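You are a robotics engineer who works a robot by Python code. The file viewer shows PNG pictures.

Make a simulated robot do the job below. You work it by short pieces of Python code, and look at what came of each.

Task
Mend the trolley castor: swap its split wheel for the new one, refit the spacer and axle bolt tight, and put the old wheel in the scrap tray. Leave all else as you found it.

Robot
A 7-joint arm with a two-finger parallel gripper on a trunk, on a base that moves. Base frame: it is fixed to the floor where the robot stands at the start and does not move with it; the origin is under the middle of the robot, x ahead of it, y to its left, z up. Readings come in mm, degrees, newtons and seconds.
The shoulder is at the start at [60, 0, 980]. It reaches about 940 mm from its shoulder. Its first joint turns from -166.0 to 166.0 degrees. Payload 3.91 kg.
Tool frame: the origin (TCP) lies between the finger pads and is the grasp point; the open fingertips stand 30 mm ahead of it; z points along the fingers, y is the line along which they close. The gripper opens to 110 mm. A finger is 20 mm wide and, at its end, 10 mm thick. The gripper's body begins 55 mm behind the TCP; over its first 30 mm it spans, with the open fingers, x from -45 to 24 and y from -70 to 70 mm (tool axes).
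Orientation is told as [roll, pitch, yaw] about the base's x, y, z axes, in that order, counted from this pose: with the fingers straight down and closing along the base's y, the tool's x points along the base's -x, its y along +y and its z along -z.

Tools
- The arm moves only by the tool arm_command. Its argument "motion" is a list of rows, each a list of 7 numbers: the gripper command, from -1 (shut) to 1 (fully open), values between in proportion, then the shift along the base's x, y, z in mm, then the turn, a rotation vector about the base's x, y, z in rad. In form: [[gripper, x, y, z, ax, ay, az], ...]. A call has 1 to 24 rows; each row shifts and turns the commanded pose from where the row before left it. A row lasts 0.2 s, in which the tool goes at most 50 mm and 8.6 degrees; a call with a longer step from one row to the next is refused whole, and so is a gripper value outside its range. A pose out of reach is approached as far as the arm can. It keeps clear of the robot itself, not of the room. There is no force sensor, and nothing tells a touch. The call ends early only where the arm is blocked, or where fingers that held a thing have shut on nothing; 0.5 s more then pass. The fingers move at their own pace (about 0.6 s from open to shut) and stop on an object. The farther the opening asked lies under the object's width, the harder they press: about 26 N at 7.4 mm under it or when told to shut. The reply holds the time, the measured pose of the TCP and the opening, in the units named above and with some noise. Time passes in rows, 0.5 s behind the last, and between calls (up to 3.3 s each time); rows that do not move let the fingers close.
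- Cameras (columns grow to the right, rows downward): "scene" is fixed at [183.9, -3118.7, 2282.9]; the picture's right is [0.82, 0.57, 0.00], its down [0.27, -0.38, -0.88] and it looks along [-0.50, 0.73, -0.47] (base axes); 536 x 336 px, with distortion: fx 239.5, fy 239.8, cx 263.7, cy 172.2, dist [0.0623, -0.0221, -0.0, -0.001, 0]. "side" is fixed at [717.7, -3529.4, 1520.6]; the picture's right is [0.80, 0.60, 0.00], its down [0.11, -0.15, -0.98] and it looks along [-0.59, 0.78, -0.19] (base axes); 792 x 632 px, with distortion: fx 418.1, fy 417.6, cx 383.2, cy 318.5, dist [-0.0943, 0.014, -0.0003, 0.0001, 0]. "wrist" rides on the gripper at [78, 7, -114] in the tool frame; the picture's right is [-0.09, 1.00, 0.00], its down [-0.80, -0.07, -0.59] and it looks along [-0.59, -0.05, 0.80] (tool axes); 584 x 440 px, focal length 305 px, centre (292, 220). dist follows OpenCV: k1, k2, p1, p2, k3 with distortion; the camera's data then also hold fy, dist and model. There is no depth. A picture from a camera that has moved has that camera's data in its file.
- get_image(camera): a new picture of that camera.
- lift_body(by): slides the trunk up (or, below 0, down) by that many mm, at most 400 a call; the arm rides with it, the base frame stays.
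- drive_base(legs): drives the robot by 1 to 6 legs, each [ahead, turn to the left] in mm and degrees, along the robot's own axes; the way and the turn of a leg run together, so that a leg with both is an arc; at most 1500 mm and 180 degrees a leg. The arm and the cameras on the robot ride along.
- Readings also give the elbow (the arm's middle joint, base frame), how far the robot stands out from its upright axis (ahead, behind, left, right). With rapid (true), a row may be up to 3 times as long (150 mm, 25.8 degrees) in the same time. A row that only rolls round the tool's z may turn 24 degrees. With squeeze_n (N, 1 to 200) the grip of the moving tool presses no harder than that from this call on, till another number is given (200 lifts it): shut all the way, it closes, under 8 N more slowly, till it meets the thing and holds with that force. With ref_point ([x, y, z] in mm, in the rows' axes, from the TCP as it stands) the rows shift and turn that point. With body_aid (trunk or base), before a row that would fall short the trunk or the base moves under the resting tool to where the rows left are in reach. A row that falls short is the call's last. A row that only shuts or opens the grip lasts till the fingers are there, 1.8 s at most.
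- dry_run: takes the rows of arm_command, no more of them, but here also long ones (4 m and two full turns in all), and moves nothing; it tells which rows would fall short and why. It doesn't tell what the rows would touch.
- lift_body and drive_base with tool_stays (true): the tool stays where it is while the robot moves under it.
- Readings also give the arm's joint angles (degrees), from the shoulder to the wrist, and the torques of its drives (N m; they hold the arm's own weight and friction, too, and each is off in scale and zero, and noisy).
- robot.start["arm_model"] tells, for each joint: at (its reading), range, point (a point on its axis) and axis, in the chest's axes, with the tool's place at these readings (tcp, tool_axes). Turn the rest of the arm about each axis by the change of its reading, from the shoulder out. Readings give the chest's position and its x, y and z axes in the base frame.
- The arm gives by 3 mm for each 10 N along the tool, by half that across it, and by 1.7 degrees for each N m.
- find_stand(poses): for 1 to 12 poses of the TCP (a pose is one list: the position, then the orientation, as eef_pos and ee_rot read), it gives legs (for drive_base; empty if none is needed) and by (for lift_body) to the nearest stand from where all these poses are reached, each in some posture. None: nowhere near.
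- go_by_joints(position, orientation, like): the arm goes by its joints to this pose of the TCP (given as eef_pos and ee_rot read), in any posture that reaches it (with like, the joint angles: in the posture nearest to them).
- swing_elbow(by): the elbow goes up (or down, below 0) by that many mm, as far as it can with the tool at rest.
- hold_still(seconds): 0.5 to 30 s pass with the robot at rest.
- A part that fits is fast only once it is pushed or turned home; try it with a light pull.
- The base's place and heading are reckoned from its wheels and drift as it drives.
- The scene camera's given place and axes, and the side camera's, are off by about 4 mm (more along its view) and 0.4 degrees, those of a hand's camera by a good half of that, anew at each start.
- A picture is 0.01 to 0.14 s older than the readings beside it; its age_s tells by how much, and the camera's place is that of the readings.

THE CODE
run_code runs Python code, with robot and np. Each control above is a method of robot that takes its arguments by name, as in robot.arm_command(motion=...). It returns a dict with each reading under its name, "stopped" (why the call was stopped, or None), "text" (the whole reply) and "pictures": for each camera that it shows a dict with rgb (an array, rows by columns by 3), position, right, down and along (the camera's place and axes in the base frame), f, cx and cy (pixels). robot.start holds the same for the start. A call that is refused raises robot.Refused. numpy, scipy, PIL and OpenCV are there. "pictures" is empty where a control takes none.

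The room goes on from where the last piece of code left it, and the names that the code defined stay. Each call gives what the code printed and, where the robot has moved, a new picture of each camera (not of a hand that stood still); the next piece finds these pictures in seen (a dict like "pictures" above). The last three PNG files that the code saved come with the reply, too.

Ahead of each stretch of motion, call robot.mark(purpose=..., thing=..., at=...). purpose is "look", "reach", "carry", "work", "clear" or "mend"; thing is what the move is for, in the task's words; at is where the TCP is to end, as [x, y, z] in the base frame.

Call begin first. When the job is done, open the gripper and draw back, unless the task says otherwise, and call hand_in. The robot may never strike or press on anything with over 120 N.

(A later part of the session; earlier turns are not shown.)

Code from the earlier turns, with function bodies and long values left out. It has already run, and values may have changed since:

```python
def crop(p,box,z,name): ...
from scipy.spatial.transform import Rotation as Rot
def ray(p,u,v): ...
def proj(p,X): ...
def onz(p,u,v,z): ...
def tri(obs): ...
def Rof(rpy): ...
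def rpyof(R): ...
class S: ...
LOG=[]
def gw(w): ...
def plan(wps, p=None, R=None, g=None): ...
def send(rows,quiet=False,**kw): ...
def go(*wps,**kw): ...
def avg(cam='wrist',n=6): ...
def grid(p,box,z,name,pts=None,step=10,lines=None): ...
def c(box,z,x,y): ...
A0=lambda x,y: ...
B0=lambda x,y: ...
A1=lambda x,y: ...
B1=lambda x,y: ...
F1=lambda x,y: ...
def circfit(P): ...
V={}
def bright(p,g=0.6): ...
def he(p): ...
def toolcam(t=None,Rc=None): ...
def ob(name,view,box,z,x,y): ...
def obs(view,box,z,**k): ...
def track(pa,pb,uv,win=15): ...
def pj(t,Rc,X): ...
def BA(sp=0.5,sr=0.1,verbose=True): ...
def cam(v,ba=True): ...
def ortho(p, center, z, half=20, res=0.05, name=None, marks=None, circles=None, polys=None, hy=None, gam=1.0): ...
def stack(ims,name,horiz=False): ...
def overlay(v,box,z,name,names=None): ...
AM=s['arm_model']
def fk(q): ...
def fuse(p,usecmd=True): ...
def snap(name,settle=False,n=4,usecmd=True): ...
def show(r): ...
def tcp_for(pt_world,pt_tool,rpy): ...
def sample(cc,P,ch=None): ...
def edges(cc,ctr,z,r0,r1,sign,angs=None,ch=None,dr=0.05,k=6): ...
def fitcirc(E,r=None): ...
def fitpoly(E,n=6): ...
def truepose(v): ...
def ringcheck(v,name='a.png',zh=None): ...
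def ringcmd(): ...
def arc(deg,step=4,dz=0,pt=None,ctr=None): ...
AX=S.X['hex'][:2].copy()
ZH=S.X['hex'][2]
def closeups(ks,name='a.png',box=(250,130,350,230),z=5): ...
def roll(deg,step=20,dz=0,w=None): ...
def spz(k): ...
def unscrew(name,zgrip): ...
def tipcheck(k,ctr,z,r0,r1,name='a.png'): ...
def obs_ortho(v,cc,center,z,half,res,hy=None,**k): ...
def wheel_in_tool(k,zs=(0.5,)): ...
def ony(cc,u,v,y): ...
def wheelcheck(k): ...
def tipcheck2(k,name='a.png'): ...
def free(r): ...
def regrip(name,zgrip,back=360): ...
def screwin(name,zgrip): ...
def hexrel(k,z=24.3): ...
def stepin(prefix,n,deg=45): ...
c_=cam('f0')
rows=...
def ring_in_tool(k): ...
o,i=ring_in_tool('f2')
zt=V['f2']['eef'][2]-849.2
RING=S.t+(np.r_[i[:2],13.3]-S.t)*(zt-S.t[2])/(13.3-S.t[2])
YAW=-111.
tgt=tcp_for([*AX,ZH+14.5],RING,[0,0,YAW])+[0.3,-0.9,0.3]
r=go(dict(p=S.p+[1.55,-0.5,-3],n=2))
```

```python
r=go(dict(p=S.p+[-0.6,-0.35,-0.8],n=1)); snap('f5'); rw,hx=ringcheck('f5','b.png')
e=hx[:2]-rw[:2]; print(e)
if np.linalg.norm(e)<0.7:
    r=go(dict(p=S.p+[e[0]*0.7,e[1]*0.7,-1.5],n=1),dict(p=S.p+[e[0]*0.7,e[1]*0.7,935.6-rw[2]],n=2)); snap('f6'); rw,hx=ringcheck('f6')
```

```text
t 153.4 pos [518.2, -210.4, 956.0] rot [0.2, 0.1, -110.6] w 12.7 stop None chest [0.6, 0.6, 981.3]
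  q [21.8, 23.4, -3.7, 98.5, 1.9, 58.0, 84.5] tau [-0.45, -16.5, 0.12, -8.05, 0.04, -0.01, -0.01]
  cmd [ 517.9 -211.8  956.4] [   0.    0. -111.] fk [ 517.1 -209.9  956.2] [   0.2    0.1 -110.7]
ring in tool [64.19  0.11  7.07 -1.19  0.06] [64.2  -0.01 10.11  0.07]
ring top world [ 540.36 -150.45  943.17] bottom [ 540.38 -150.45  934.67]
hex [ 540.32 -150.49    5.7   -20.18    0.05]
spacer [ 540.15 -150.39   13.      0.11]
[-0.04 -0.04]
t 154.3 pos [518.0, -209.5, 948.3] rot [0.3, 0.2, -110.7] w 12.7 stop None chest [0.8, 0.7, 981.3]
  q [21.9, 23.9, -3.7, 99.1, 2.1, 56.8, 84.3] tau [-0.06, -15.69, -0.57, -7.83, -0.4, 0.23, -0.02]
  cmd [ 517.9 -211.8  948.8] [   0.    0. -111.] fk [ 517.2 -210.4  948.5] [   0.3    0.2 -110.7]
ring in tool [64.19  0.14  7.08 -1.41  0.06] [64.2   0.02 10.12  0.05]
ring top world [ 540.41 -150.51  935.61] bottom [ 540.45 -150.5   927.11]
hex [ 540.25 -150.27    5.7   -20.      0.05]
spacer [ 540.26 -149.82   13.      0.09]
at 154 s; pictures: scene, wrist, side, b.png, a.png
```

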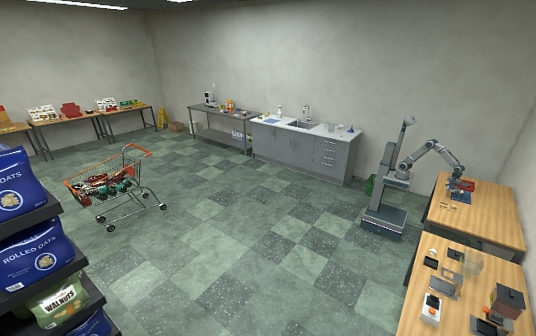

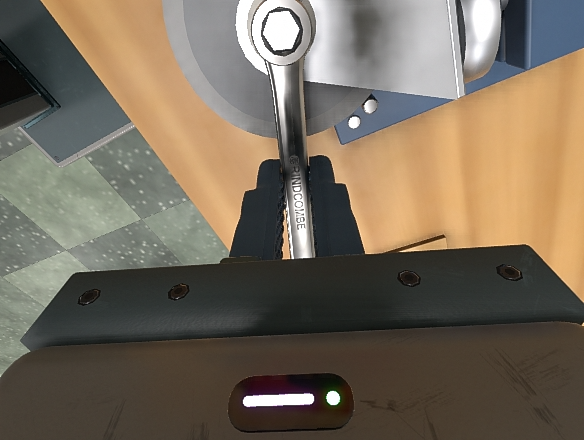

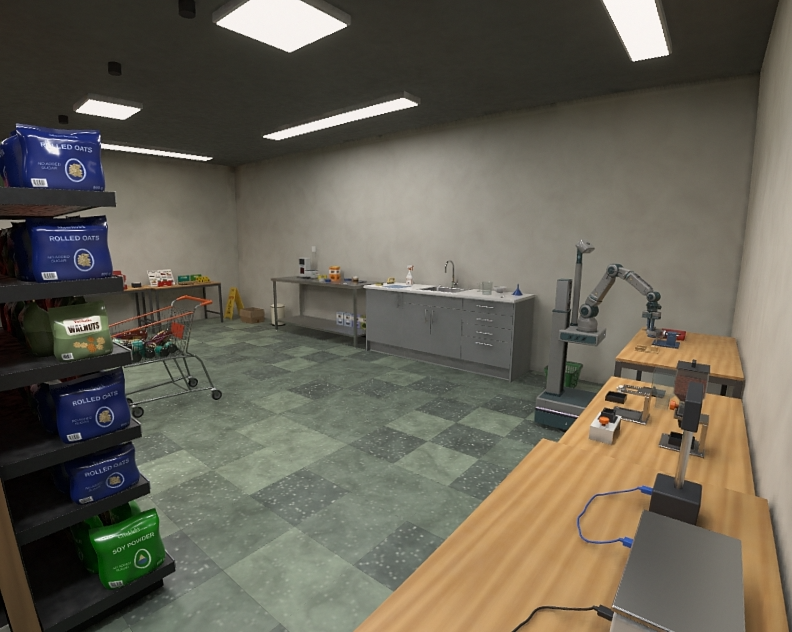

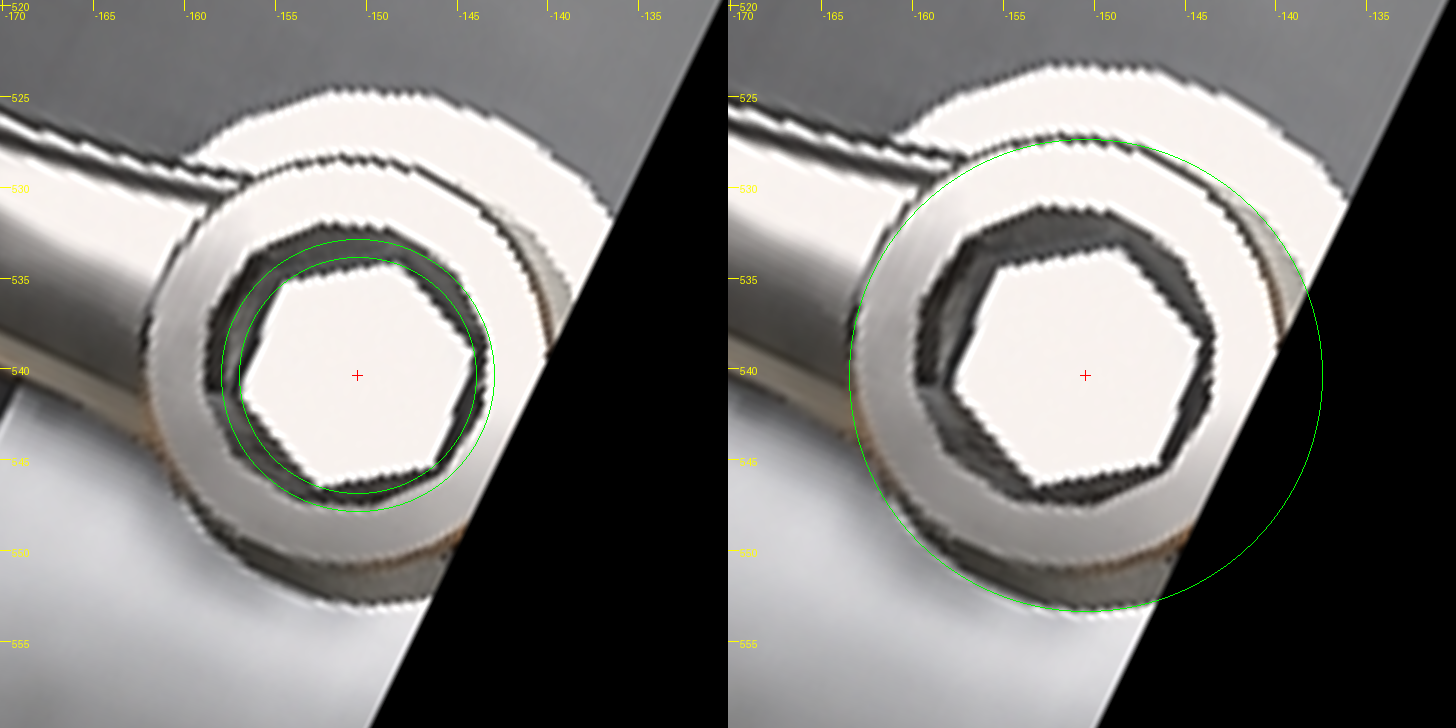

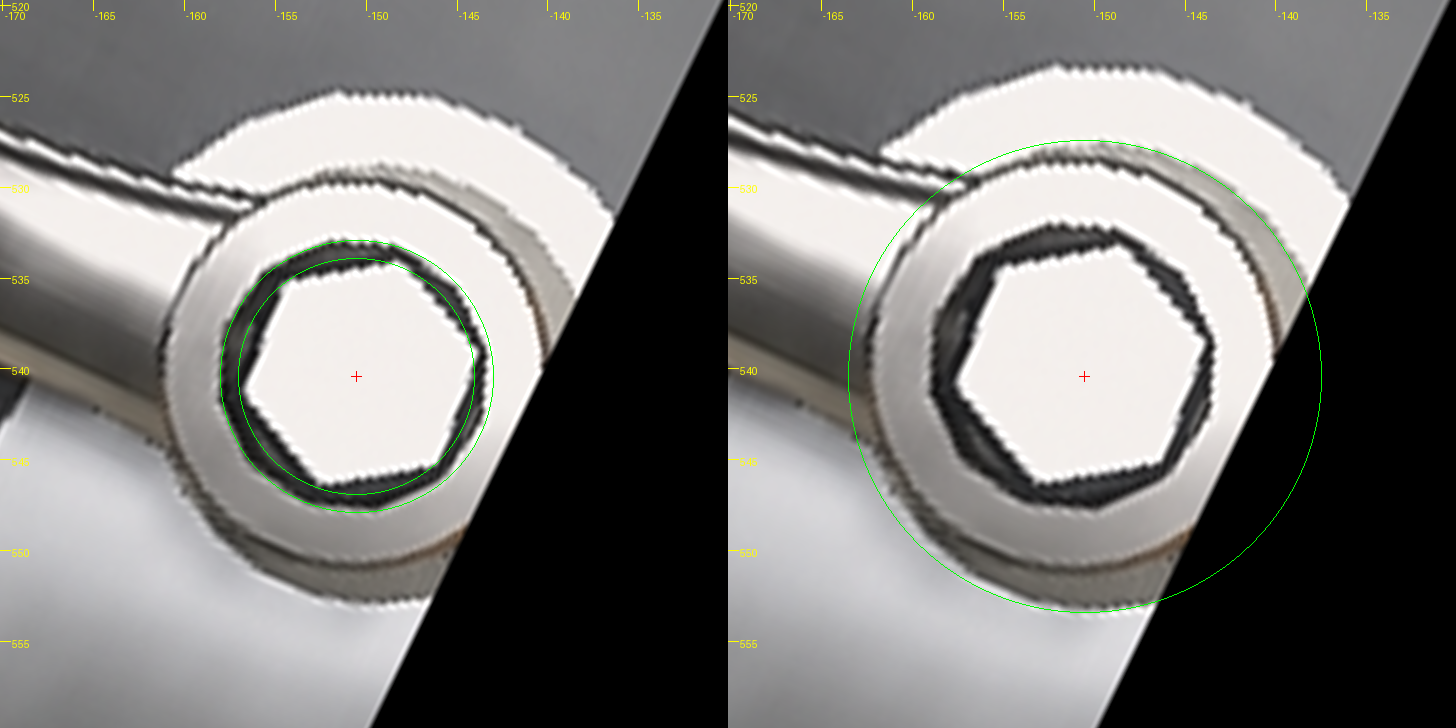

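```python
def chain(q):
    R=np.eye(3);t=np.zeros(3);out=[]
    for i in range(7):
        a=np.array(AM['axis'][i]);a=a/np.linalg.norm(a);p=np.array(AM['point'][i]);Ri=Rot.from_rotvec(a*np.radians(q[i]-AM['at'][i])).as_matrix()
        aw=R@a;pw=R@p+t; t=t+R@(p-Ri@p);R=R@Ri; out.append((aw,pw/1000,R))
    return out
def greg(q):
    C=chain(q);Y=np.zeros((7,28+7));up=np.array([0,0,9.81])
    for j in range(7):
        for i in range(j,7):
            Y[j,4*i]=C[j][0]@np.cross(C[i][1]-C[j][1],up)
            for k in range(3): Y[j,4*i+1+k]=0.1*C[j][0]@np.cross(C[i][2][:,k],up)
        Y[j,28+j]=1
    return Y
SG=np.array([.3,.35,.25,.3,.06,.06,.04])
Y=np.concatenate([greg(r['joint angles'])/SG[:,None] for r in LOG]); T=np.concatenate([np.array(r['joint torques'])/SG for r in LOG])
w_=np.ones(len(LOG))
for it in range(30):
    W=np.repeat(w_,7); th=np.linalg.solve(Y.T@(Y*W[:,None])+0.05*np.eye(35),Y.T@(W*T)); e=((Y@th-T).reshape(-1,7)**2).mean(1); w_=1/(1+(e/1.5)**2)
print(np.sort(e).round(1))
def wrench(r,pt_tool=None):
    pt_tool=RING if pt_tool is None else pt_tool
    q=r['joint angles'];C=chain(q);p,R=fk(q);X=(p+R@pt_tool)/1000
    J=np.array([np.r_[np.cross(a,X-pw),a] for a,pw,_ in C]); d=np.array(r['joint torques'])-greg(q)@th
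    return np.linalg.lstsq(J/SG[:,None],d/SG,rcond=None)[0]
for r_ in LOG[4:10]+LOG[-3:]: print(r_['clock'],wrench(r_))
TL=[]
def tight(deg,name,step=3):
    r=go(*arc(-deg,step),quiet=True); snap(name,usecmd=False); c_=cam(name)
    hx=fitpoly(edges(c_,AX,ZH,4.5,7.3,-1)); tc=toolcam(); tc['rgb']=c_['rgb']; o=fitcirc(edges(tc,RING,RING[2],8.8,11.8,0)); w=wrench(r)
    print(name,'cmd yaw %.1f'%rpyof(S.R)[2],'yaw',r['ee_rot'],'w',r['grip_width'],'hex %.1f'%hx[3],'ring',o[:3],'F',w[:3],'M',w[3:],r['stopped'])
    TL.append((rpyof(S.R)[2],hx[3],w[5])); return r,w,hx
robot.mark(purpose='work',thing='tighten the axle bolt with the spanner',at=arc(-20)[-1]['p'].round(1).tolist())
for i in range(3):
    r,w,hx=tight(5,'g%d'%i)
    if abs(w[5])>0.8 or r['stopped']: break
rw,hx=ringcheck('g%d'%i)
```

```text
[ 0.3  0.3  0.3  0.4  0.4  0.4  0.5  0.5  0.5  0.5  0.6  0.6  0.6  0.8
  0.8  0.8  0.9  0.9  0.9  1.   1.   1.   1.   1.   1.1  1.1  1.2  1.2
  1.2  1.3  1.5  1.5  1.5  1.7  1.8  1.9  1.9  2.   2.2  2.3  2.4  2.4
  2.5  2.6  2.6  2.9  3.   3.4  3.8  5.2  6.6  6.9  7.9  8.   8.4  8.8
  9.5 10.5 13.4 13.7 15.6 15.7 16.4 16.5 18.9 18.9 19.6 21.1 24.5 25.9
 26.5 26.6 30.3 35.  37.8 52.  56.7]
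11.3 [ 0.82  0.29  1.08  0.    0.28 -0.  ]
12.2 [-2.46 -0.15  0.94 -0.03 -0.56 -0.02]
13.3 [-1.51 -0.51 -0.04 -0.13 -0.08 -0.07]
14.5 [ 0.94 -0.75 -0.9   0.06  0.5   0.08]
16.5 [-1.74  0.19  1.34 -0.15 -0.11 -0.1 ]
17.4 [ 2.31 -0.73  0.79  0.05  0.57  0.11]
153.0 [ 0.25  0.04  0.37 -0.12  0.03  0.04]
153.4 [-1.35 -0.07  0.53  0.03 -0.43 -0.08]
154.3 [-0.12 -1.76 -0.04  0.08  0.26  0.05]
g0 cmd yaw -116.0 yaw [0.2, 0.1, -115.5] w 12.7 hex -21.9 ring [64.19 -0.27 10.16] F [-2.87  0.77  1.26] M [-0.18  0.12 -0.31] None
g1 cmd yaw -121.0 yaw [0.1, -0.2, -120.4] w 12.7 hex -25.9 ring [64.06 -0.52 10.21] F [-3.42  2.24  1.99] M [-0.3  -0.08 -0.46] None
g2 cmd yaw -126.0 yaw [0.3, -0.3, -125.3] w 12.7 hex -29.8 ring [64.08 -0.59 10.21] F [-1.25  1.22 -0.33] M [ 0.35  0.29 -0.37] None
ring in tool [64.01 -0.55  7.08 -2.63  0.07] [64.07 -0.59 10.19  0.04]
ring top world [ 540.51 -149.93  934.31] bottom [ 540.52 -150.    925.81]
hex [ 539.99 -149.62    5.71  -29.79    0.06]
spacer [ 540.   -149.52   13.      0.19]
at 156 s; pictures: scene, wrist, side, a.png
```

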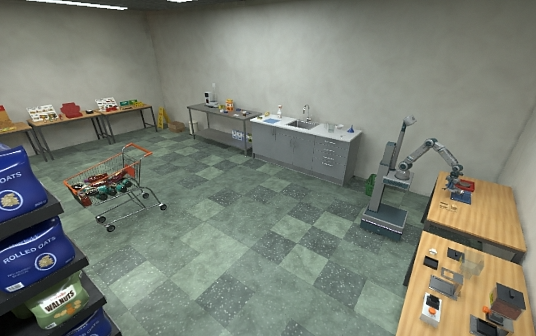

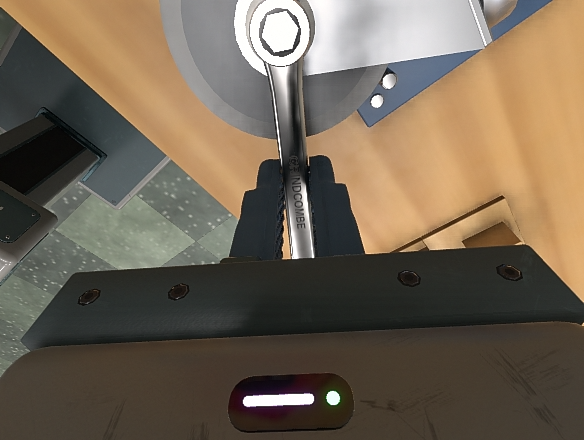

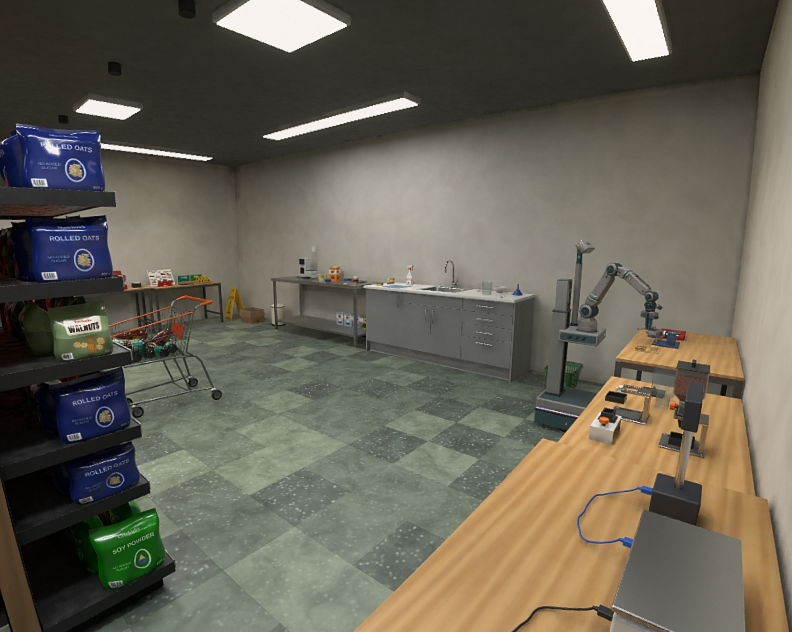

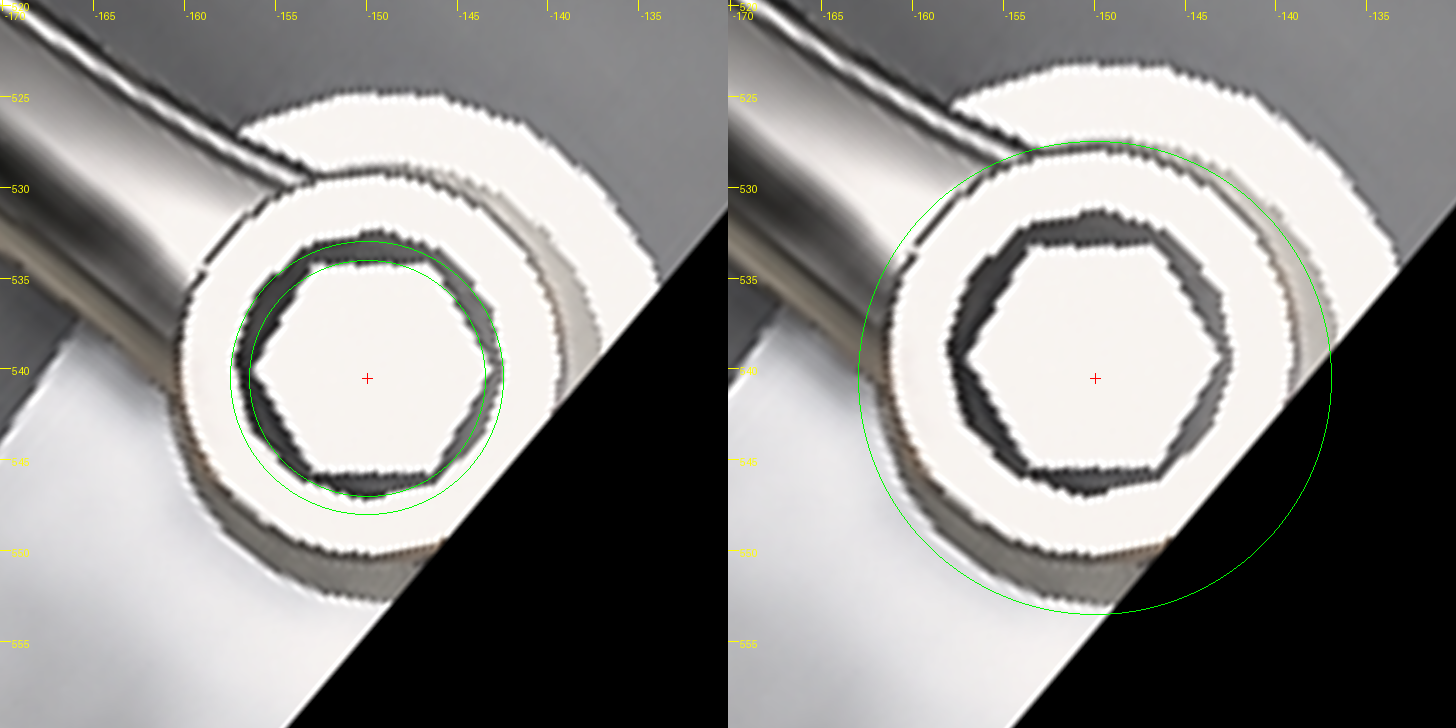

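```python
robot.mark(purpose='work',thing='tighten the axle bolt with the spanner',at=arc(-25)[-1]['p'].round(1).tolist())
for i in range(3,8):
    r,w,hx=tight(5,'g%d'%i); print('   ',r['joint torques'])
    if abs(w[5])>1.0 or r['stopped']: break
rw,hx=ringcheck('g%d'%i)
```

```text
g3 cmd yaw -131.0 yaw [0.3, -0.5, -130.0] w 12.7 hex 25.8 ring [64.06 -0.71 10.19] F [-2.34  1.34 -0.52] M [ 0.49  0.39 -0.52] None
    [-0.61, -14.13, -0.07, -6.02, 0.39, 1.26, 0.34]
g4 cmd yaw -136.0 yaw [0.5, -0.3, -135.1] w 12.8 hex 20.9 ring [64.12 -1.   10.18] F [-5.57  2.67 -0.47] M [ 0.3  -0.25 -0.7 ] None
    [-0.69, -14.34, -0.21, -5.27, 0.43, 1.4, 0.32]
g5 cmd yaw -141.0 yaw [0.4, -0.3, -139.9] w 12.8 hex 16.3 ring [64.09 -1.17 10.16] F [-6.57  5.5  -0.25] M [-0.22 -0.46 -0.94] None
    [-1.79, -14.52, 0.42, -4.95, 0.55, 1.43, 0.39]
g6 cmd yaw -146.0 yaw [0.4, 0.1, -145.2] w 12.7 hex 11.4 ring [64.35 -0.74 10.81] F [-5.9   5.71  0.65] M [-0.16 -0.17 -0.98] None
    [-2.03, -14.43, 0.47, -5.14, 0.63, 1.59, 0.45]
g7 cmd yaw -151.0 yaw [0.4, 0.0, -150.0] w 12.7 hex 7.0 ring [64.25 -0.89 10.69] F [-7.9   8.68  0.73] M [-0.39 -0.52 -1.25] None
    [-2.6, -14.57, 1.48, -4.4, 0.94, 1.84, 0.51]
ring in tool [64.19 -0.57  6.56  7.33  0.25] [64.24 -0.41 10.47  0.23]
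ring top world [ 541.13 -150.77  935.85] bottom [ 541.16 -150.82  927.35]
hex [ 540.06 -149.34    5.74    7.02    0.06]
spacer [ 539.75 -149.52   13.      0.38]
at 160 s; pictures: scene, wrist, side, a.png
```

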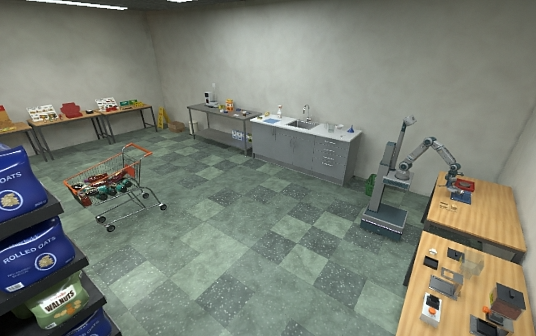

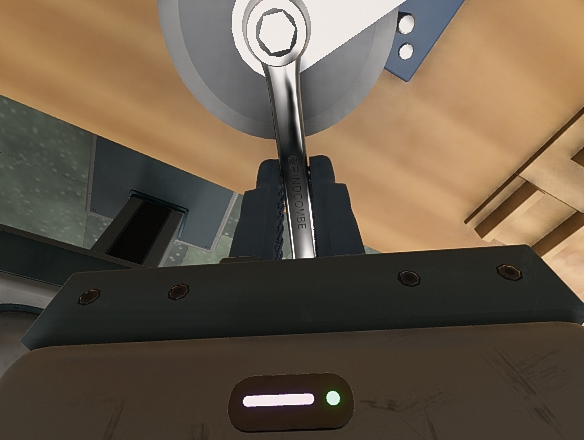

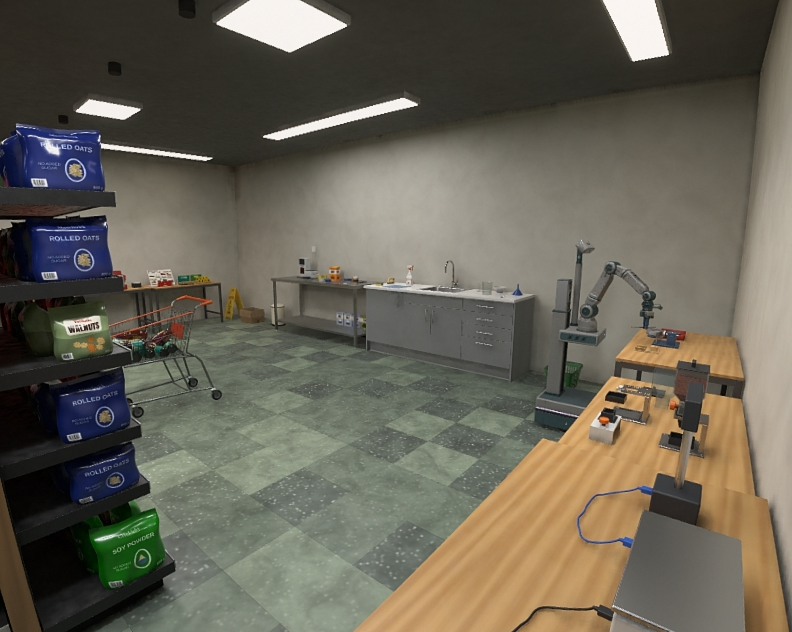

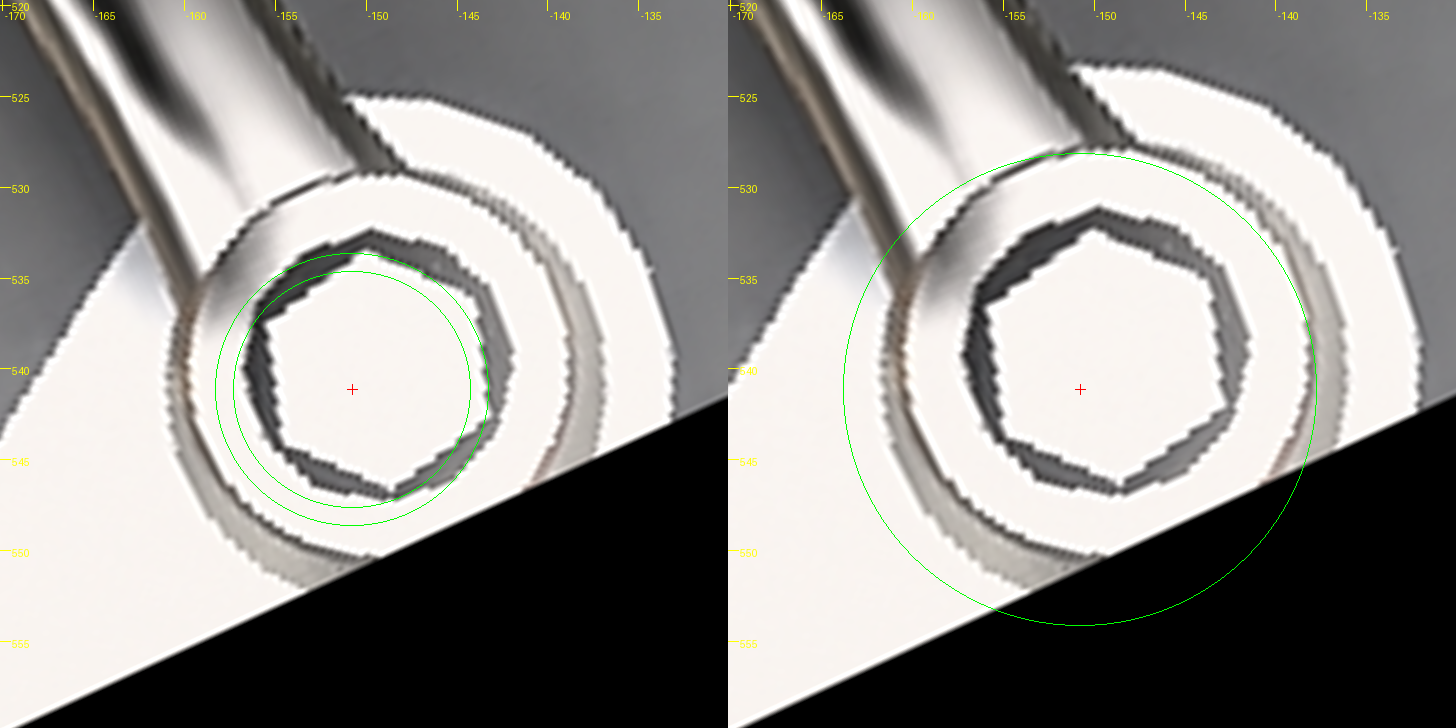

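```python
robot.mark(purpose='work',thing='tighten the axle bolt with the spanner',at=arc(-15)[-1]['p'].round(1).tolist())
for i,d in zip(range(8,12),(5,4,3,3)):
    r,w,hx=tight(d,'g%d'%i); print('   ',r['joint torques'])
    if abs(w[5])>1.9 or r['stopped'] or r['grip_width']>13.5: break
rw,hx=ringcheck('g%d'%i)
```

```text
g8 cmd yaw -156.0 yaw [0.5, 0.0, -154.6] w 13.0 hex 2.8 ring [64.16 -0.    9.48] F [-5.07  7.75  0.62] M [ 0.12 -0.1  -1.13] None
    [-2.86, -13.94, 1.55, -4.93, 1.25, 1.81, 0.53]
g9 cmd yaw -160.0 yaw [0.6, 0.1, -158.8] w 13.3 hex -0.7 ring [64.26 -0.51  9.51] F [-7.66 10.49 -0.88] M [-0.23 -0.33 -1.44] None
    [-3.18, -13.17, 2.31, -3.39, 1.3, 2.29, 0.63]
g10 cmd yaw -163.0 yaw [0.7, 0.1, -161.8] w 13.5 hex -3.1 ring [63.61 -0.07  9.44] F [-7.96 12.31 -0.24] M [-0.32 -0.59 -1.52] None
    [-4.02, -13.62, 2.92, -3.51, 1.62, 2.23, 0.61]
g11 cmd yaw -166.0 yaw [0.8, 0.3, -164.9] w 13.4 hex -5.9 ring [64.02  0.81 10.26] F [-8.4  13.34  0.  ] M [-0.43 -0.38 -1.58] None
    [-4.11, -13.4, 3.48, -3.14, 1.61, 2.55, 0.61]
ring in tool [64.01 -0.36  6.63 11.78  0.39] [64.42  0.16  9.85  0.31]
ring top world [ 541.7  -153.32  936.45] bottom [ 541.78 -153.44  927.95]
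hex [ 539.99 -149.27    5.76   -5.87    0.07]
spacer [ 540.21 -150.43   13.      0.48]
at 163 s; pictures: scene, wrist, side, a.png
```

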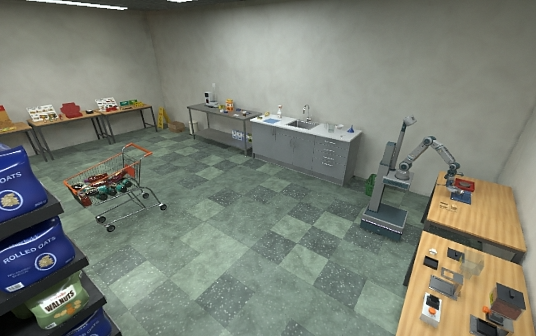

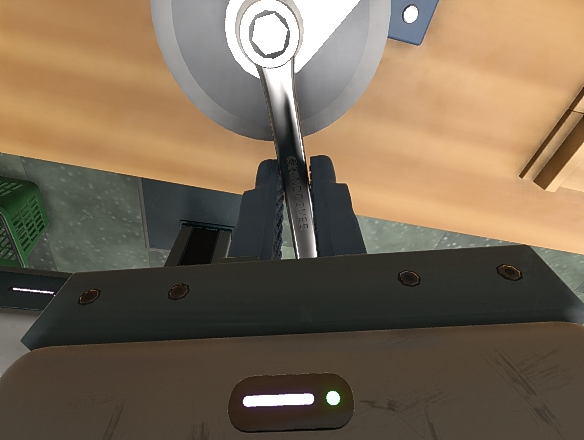

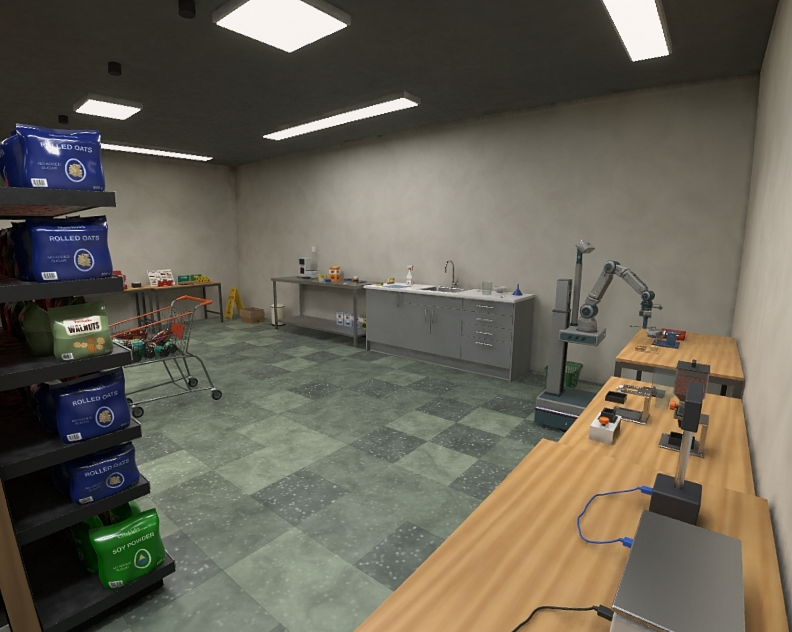

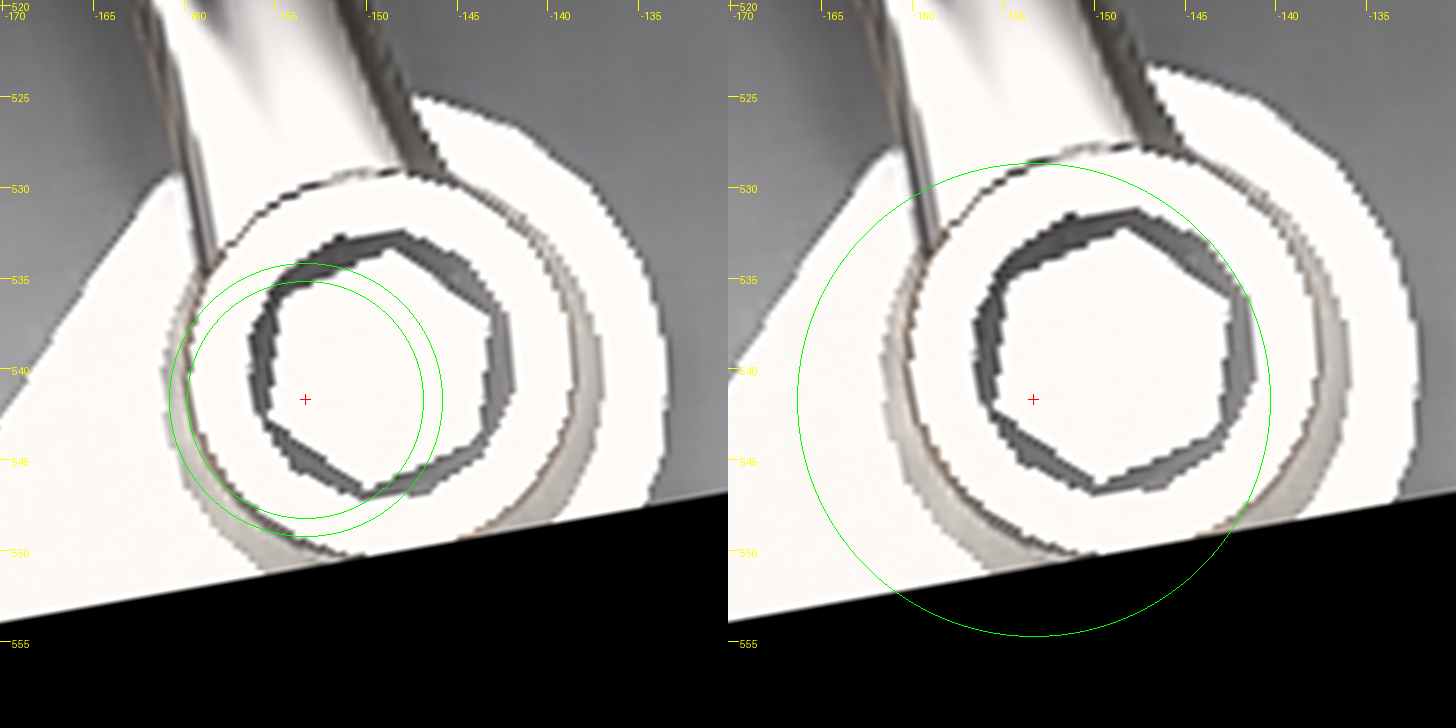

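```python
def ringpos(k):
    p=V[k]; c_=cam(k); hx=fitpoly(edges(c_,AX,ZH,4.5,7.3,-1)); g=Rof(p['rot']).T@(np.r_[hx[:2],ZH]-p['eef']); return g
for i,d in ((12,-4),(13,-2.5),(14,-1.5)):
    r,w,hx=tight(d,'g%d'%i); print('   ',r['joint torques'],ringpos('g%d'%i))
    if w[5]>-0.2: break
print([ (k,ringpos(k)[:2]) for k in ('w7','w8','w9','f6','g0','g1','g2','g4','g7','g9','g11')])
rw,hx=ringcheck('g%d'%i)
```

```text
g12 cmd yaw -162.0 yaw [0.1, -0.3, -161.5] w 12.5 hex -5.9 ring [64.   -0.79 10.15] F [ 1.06  2.95 -0.71] M [ 0.27  0.31 -0.19] None
    [-1.91, -12.98, 1.47, -7.03, 0.59, 0.59, 0.03] [63.92 -0.82 16.46]
[('w7', array([64.22, -0.09])), ('w8', array([64.1 ,  0.17])), ('w9', array([64.09,  0.43])), ('f6', array([64.34, -0.23])), ('g0', array([64.16, -0.46])), ('g1', array([64.12, -0.59])), ('g2', array([64.15, -0.58])), ('g4', array([64.1 , -0.98])), ('g7', array([63.97, -1.77])), ('g9', array([63.79, -3.36])), ('g11', array([63.57, -4.4 ]))]
ring in tool [63.98 -0.15  6.53 -4.55  0.27] [64.05 -0.69 10.14  0.05]
ring top world [ 540.65 -151.17  935.56] bottom [ 540.63 -151.2   927.06]
hex [ 540.12 -150.45    5.74   -5.92    0.05]
spacer [ 540.28 -150.07   13.      0.16]
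at 163 s; pictures: scene, wrist, side, a.png
```

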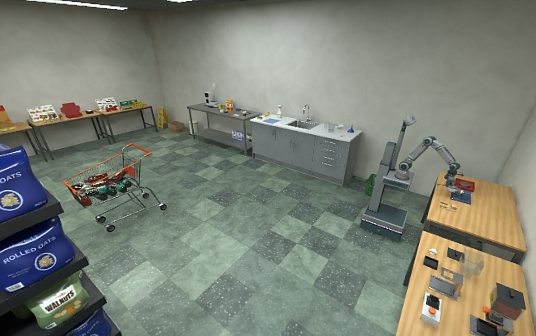

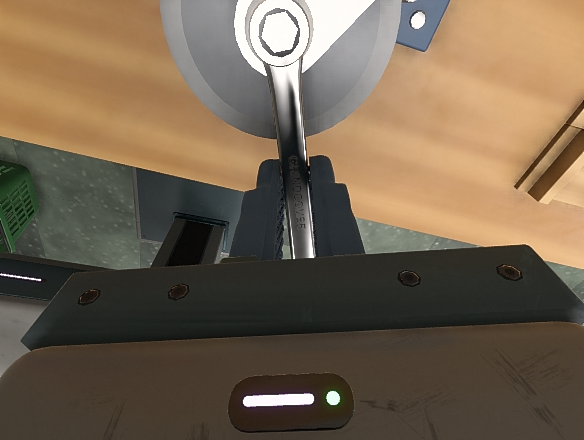

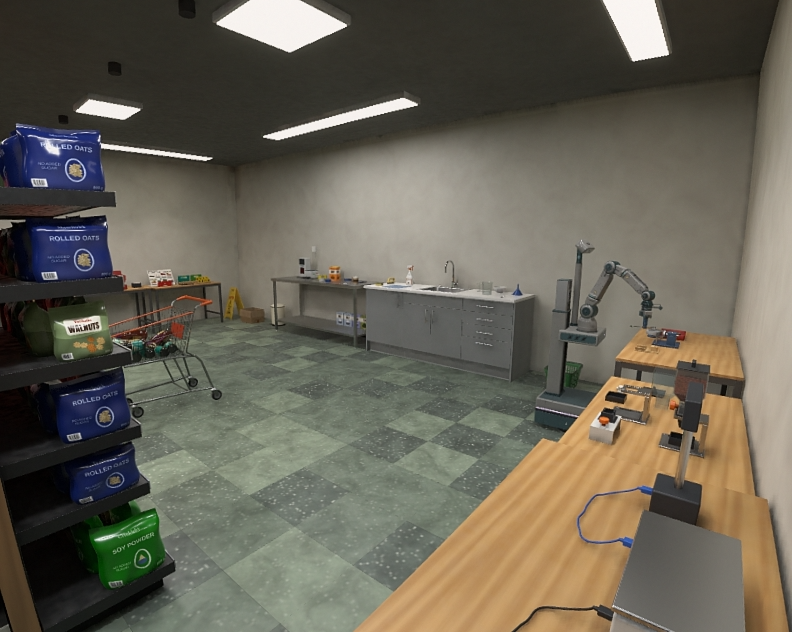

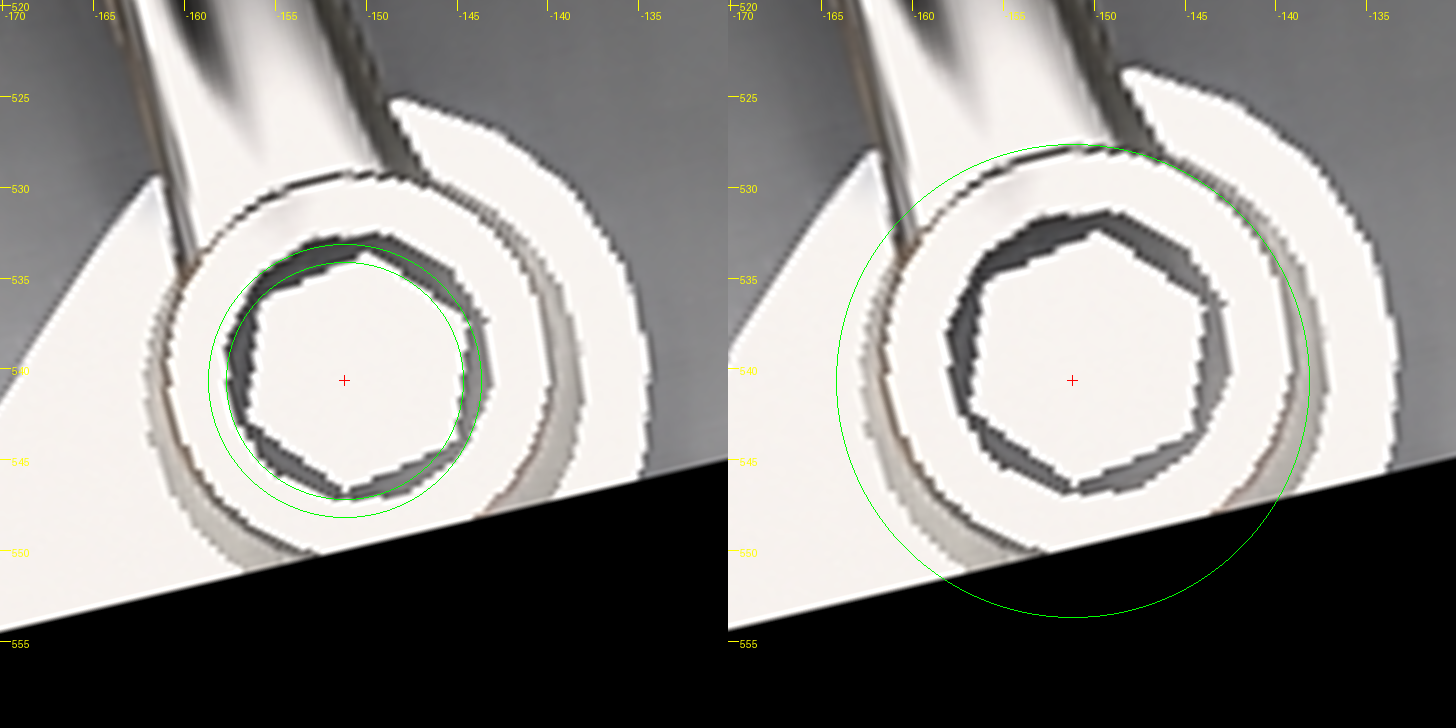

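```python
CTR=S.p+S.R@RING; S.delta=0.
def tight2(deg,delta,name,n=2):
    wp=[]
    for i in range(1,n+1):
        R=Rot.from_euler('z',-deg*i/n,degrees=True).as_matrix()@S.R; d=S.delta+(delta-S.delta)*i/n
        wp.append(dict(p=CTR-R@(RING+[0,d,0]),R=R,n=1))
    S.delta=delta
    r=go(*wp,quiet=True); snap(name,usecmd=False); c_=cam(name)
    hx=fitpoly(edges(c_,AX+[0.3,0.5],ZH,4.2,7.6,-1)); w=wrench(r); p=V[name]; g=Rof(p['rot']).T@(np.r_[hx[:2],ZH]-p['eef'])
    print(name,'cmd yaw %.1f'%rpyof(S.R)[2],'rot',r['ee_rot'],'w',r['grip_width'],'hex %.1f'%hx[3],'in tool',g[:2],'F',w[:3],'Mz %.2f'%w[5],'q7',r['joint angles'][6],r['joint torques'][6],r['stopped'])
    return r,w,hx,g
t_=np.cross([0,0,-1],S.p-CTR); print('tangent check',t_/np.linalg.norm(t_),-S.R[:,1])
robot.mark(purpose='work',thing='tighten the axle bolt with the spanner',at=arc(-24)[-1]['p'].round(1).tolist())
for i,(d,dl) in enumerate(((3,2.5),(4,3.3),(4,4.0))):
    r,w,hx,g=tight2(d,dl,'h%d'%i)
    if abs(w[5])>2.2 or r['stopped'] or r['grip_width']>13.8: break
crop(V['h%d'%i],(200,0,400,270),3.5,'a.png')
```

```text
tangent check [-0.31  0.95  0.  ] [-0.31  0.95 -0.  ]
h0 cmd yaw -165.0 rot [0.7, -0.1, -163.8] w 12.7 hex -7.1 in tool [63.75 -2.09] F [-8.   12.86  1.39] Mz -1.57 q7 137.7 0.63 None
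h1 cmd yaw -169.0 rot [0.7, 0.1, -167.7] w 12.9 hex -10.3 in tool [63.69 -2.8 ] F [-6.44 15.1   0.6 ] Mz -1.54 q7 141.8 0.5 None
h2 cmd yaw -173.0 rot [1.0, 0.1, -172.0] w 13.0 hex -14.8 in tool [63.76 -2.38] F [-5.07 19.01  0.03] Mz -1.74 q7 146.9 0.49 None
at 165 s; pictures: scene, wrist, side, a.png
```

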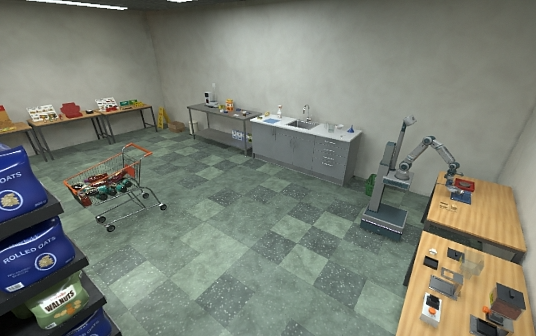

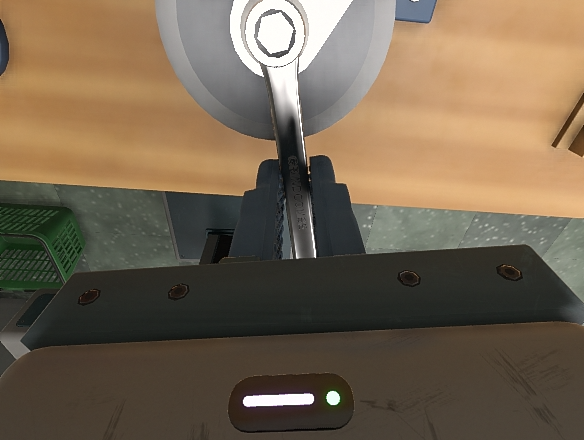

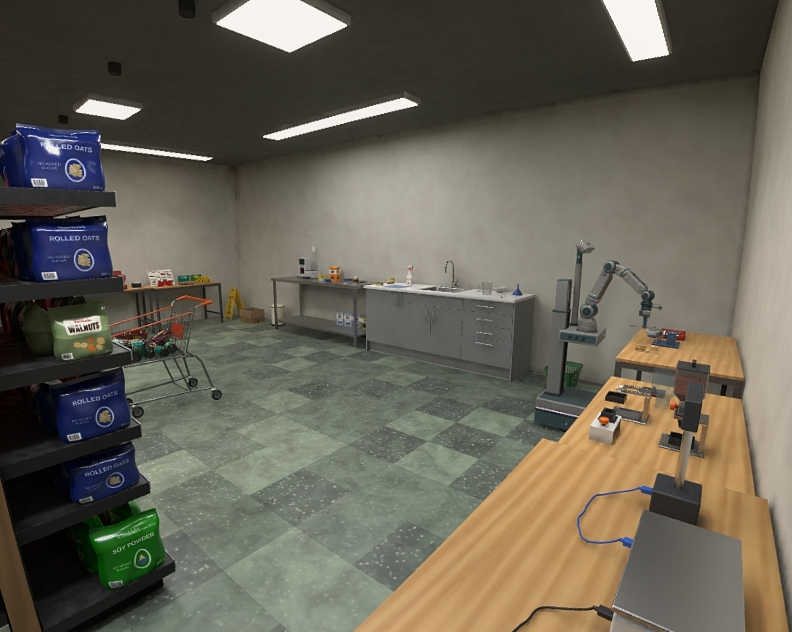

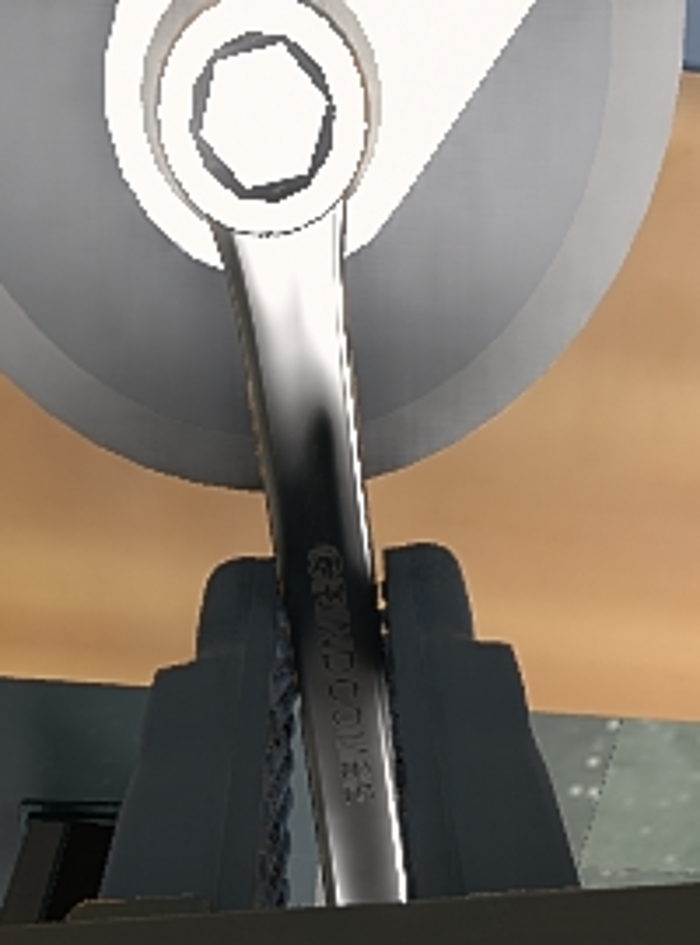

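```python
print(robot.dry_run(motion=plan(arc(-20,4)))['text'])
robot.mark(purpose='work',thing='tighten the axle bolt with the spanner',at=arc(-16)[-1]['p'].round(1).tolist())
for i,(d,dl) in enumerate(((5,4.9),(5,5.7),(4,6.4),(4,7.0)),3):
    r,w,hx,g=tight2(d,dl,'h%d'%i)
    if abs(w[5])>2.2 or abs(w[5])<1.4 or r['stopped'] or r['grip_width']>13.9: break
crop(V['h%d'%i],(200,0,400,270),3.5,'a.png')
```

```text
every row is in reach
h3 cmd yaw -178.0 rot [1.0, 0.0, -177.0] w 13.1 hex -19.4 in tool [63.72 -2.48] F [-1.54 21.65 -0.17] Mz -1.96 q7 152.5 0.56 None
h4 cmd yaw 177.0 rot [1.0, 0.3, 178.0] w 13.1 hex -23.9 in tool [63.68 -2.92] F [-3.22 23.12  0.25] Mz -2.03 q7 157.8 0.55 None
h5 cmd yaw 173.0 rot [1.1, 0.1, 173.9] w 13.7 hex -28.1 in tool [63.6  -3.58] F [-1.45 24.64  0.14] Mz -2.10 q7 162.5 0.54 None
h6 cmd yaw 169.0 rot [1.1, 0.2, 169.8] w 13.8 hex 29.0 in tool [63.5  -4.05] F [-0.17 28.57  0.94] Mz -2.27 q7 167.0 0.47 None
at 169 s; pictures: scene, wrist, side, a.png
```

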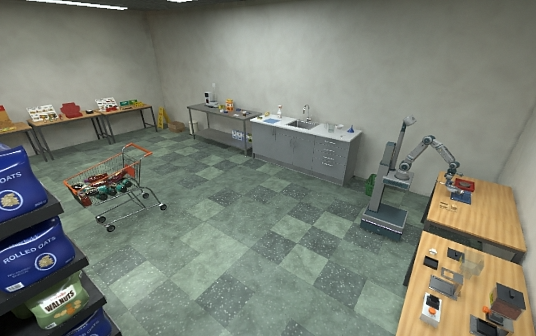

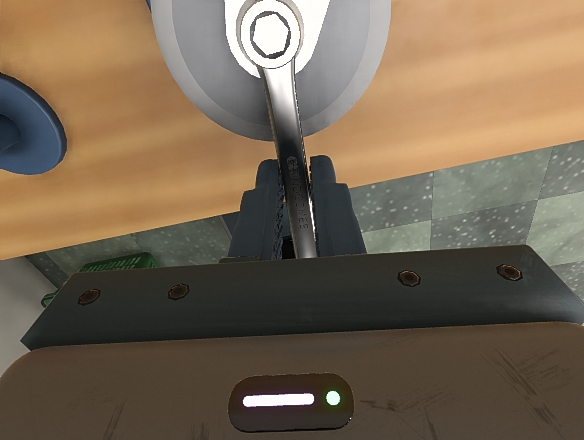

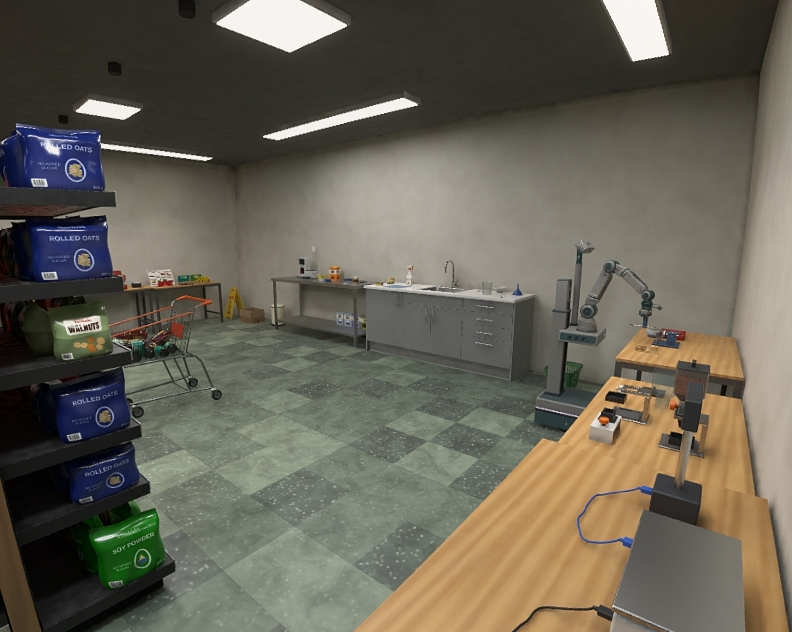

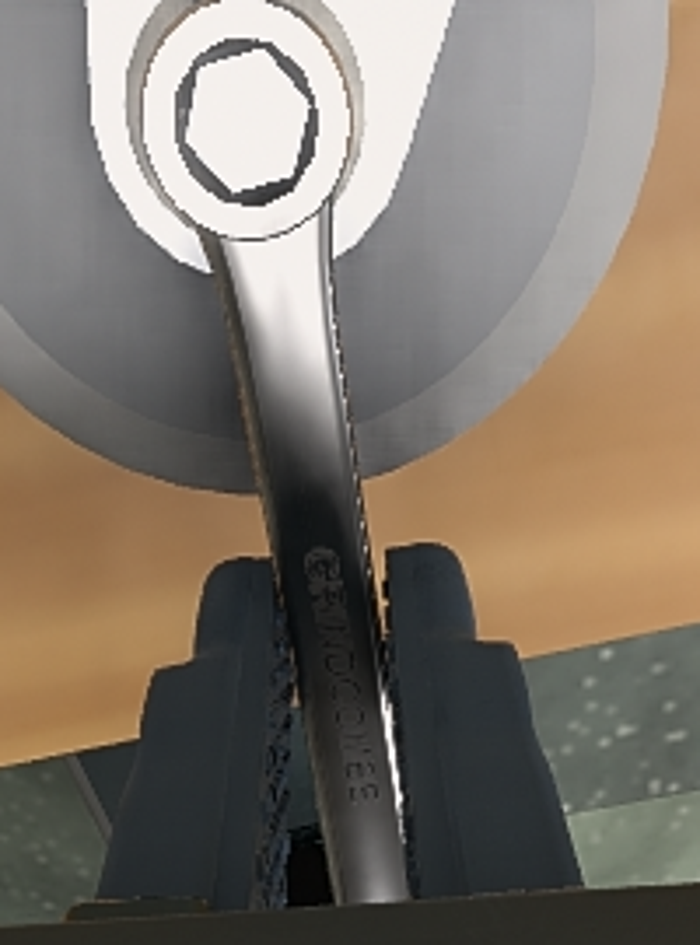

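```python
robot.mark(purpose='clear',thing='spanner off the axle bolt',at=(S.p+[0,-14,26]).round(1).tolist())
r,w,hx,g=tight2(-6.3,-0.4,'h7')
if abs(w[5])<0.4 and np.linalg.norm(w[:2])<7:
    r=go(dict(p=S.p+[0,0,10],n=2),dict(p=S.p+[0,0,27],n=1)); snap('h8'); rw,hx=ringcheck('h8')
```

```text
h7 cmd yaw 175.3 rot [-0.1, 0.1, 175.4] w 12.5 hex 28.0 in tool [64.15  0.3 ] F [-2.67  3.23 -0.54] Mz -0.07 q7 160.7 -0.13 None
t 170.7 pos [475.4, -144.9, 975.4] rot [0.2, 0.1, 175.4] w 12.5 stop None chest [0.1, 0.5, 979.5]
  q [5.7, 14.1, -15.7, 109.4, 4.5, 56.9, 161.2] tau [-0.67, -12.53, -0.3, -8.09, -0.09, 0.15, 0.06]
  cmd [ 476.9 -147.   975.8] [  0.    0.  175.3] fk [ 476.1 -145.6  976.2] [  0.1   0.2 175.4]
ring in tool [64.16  0.34  7.03 -0.27  0.08] [64.15  0.35 10.18  0.13]
ring top world [ 540.12 -150.99  962.87] bottom [ 540.14 -151.01  954.37]
hex [ 540.12 -150.31    5.73   28.76    0.05]
spacer [ 538.77 -150.07   13.      0.61]
at 171 s; pictures: scene, wrist, side, a.png
```

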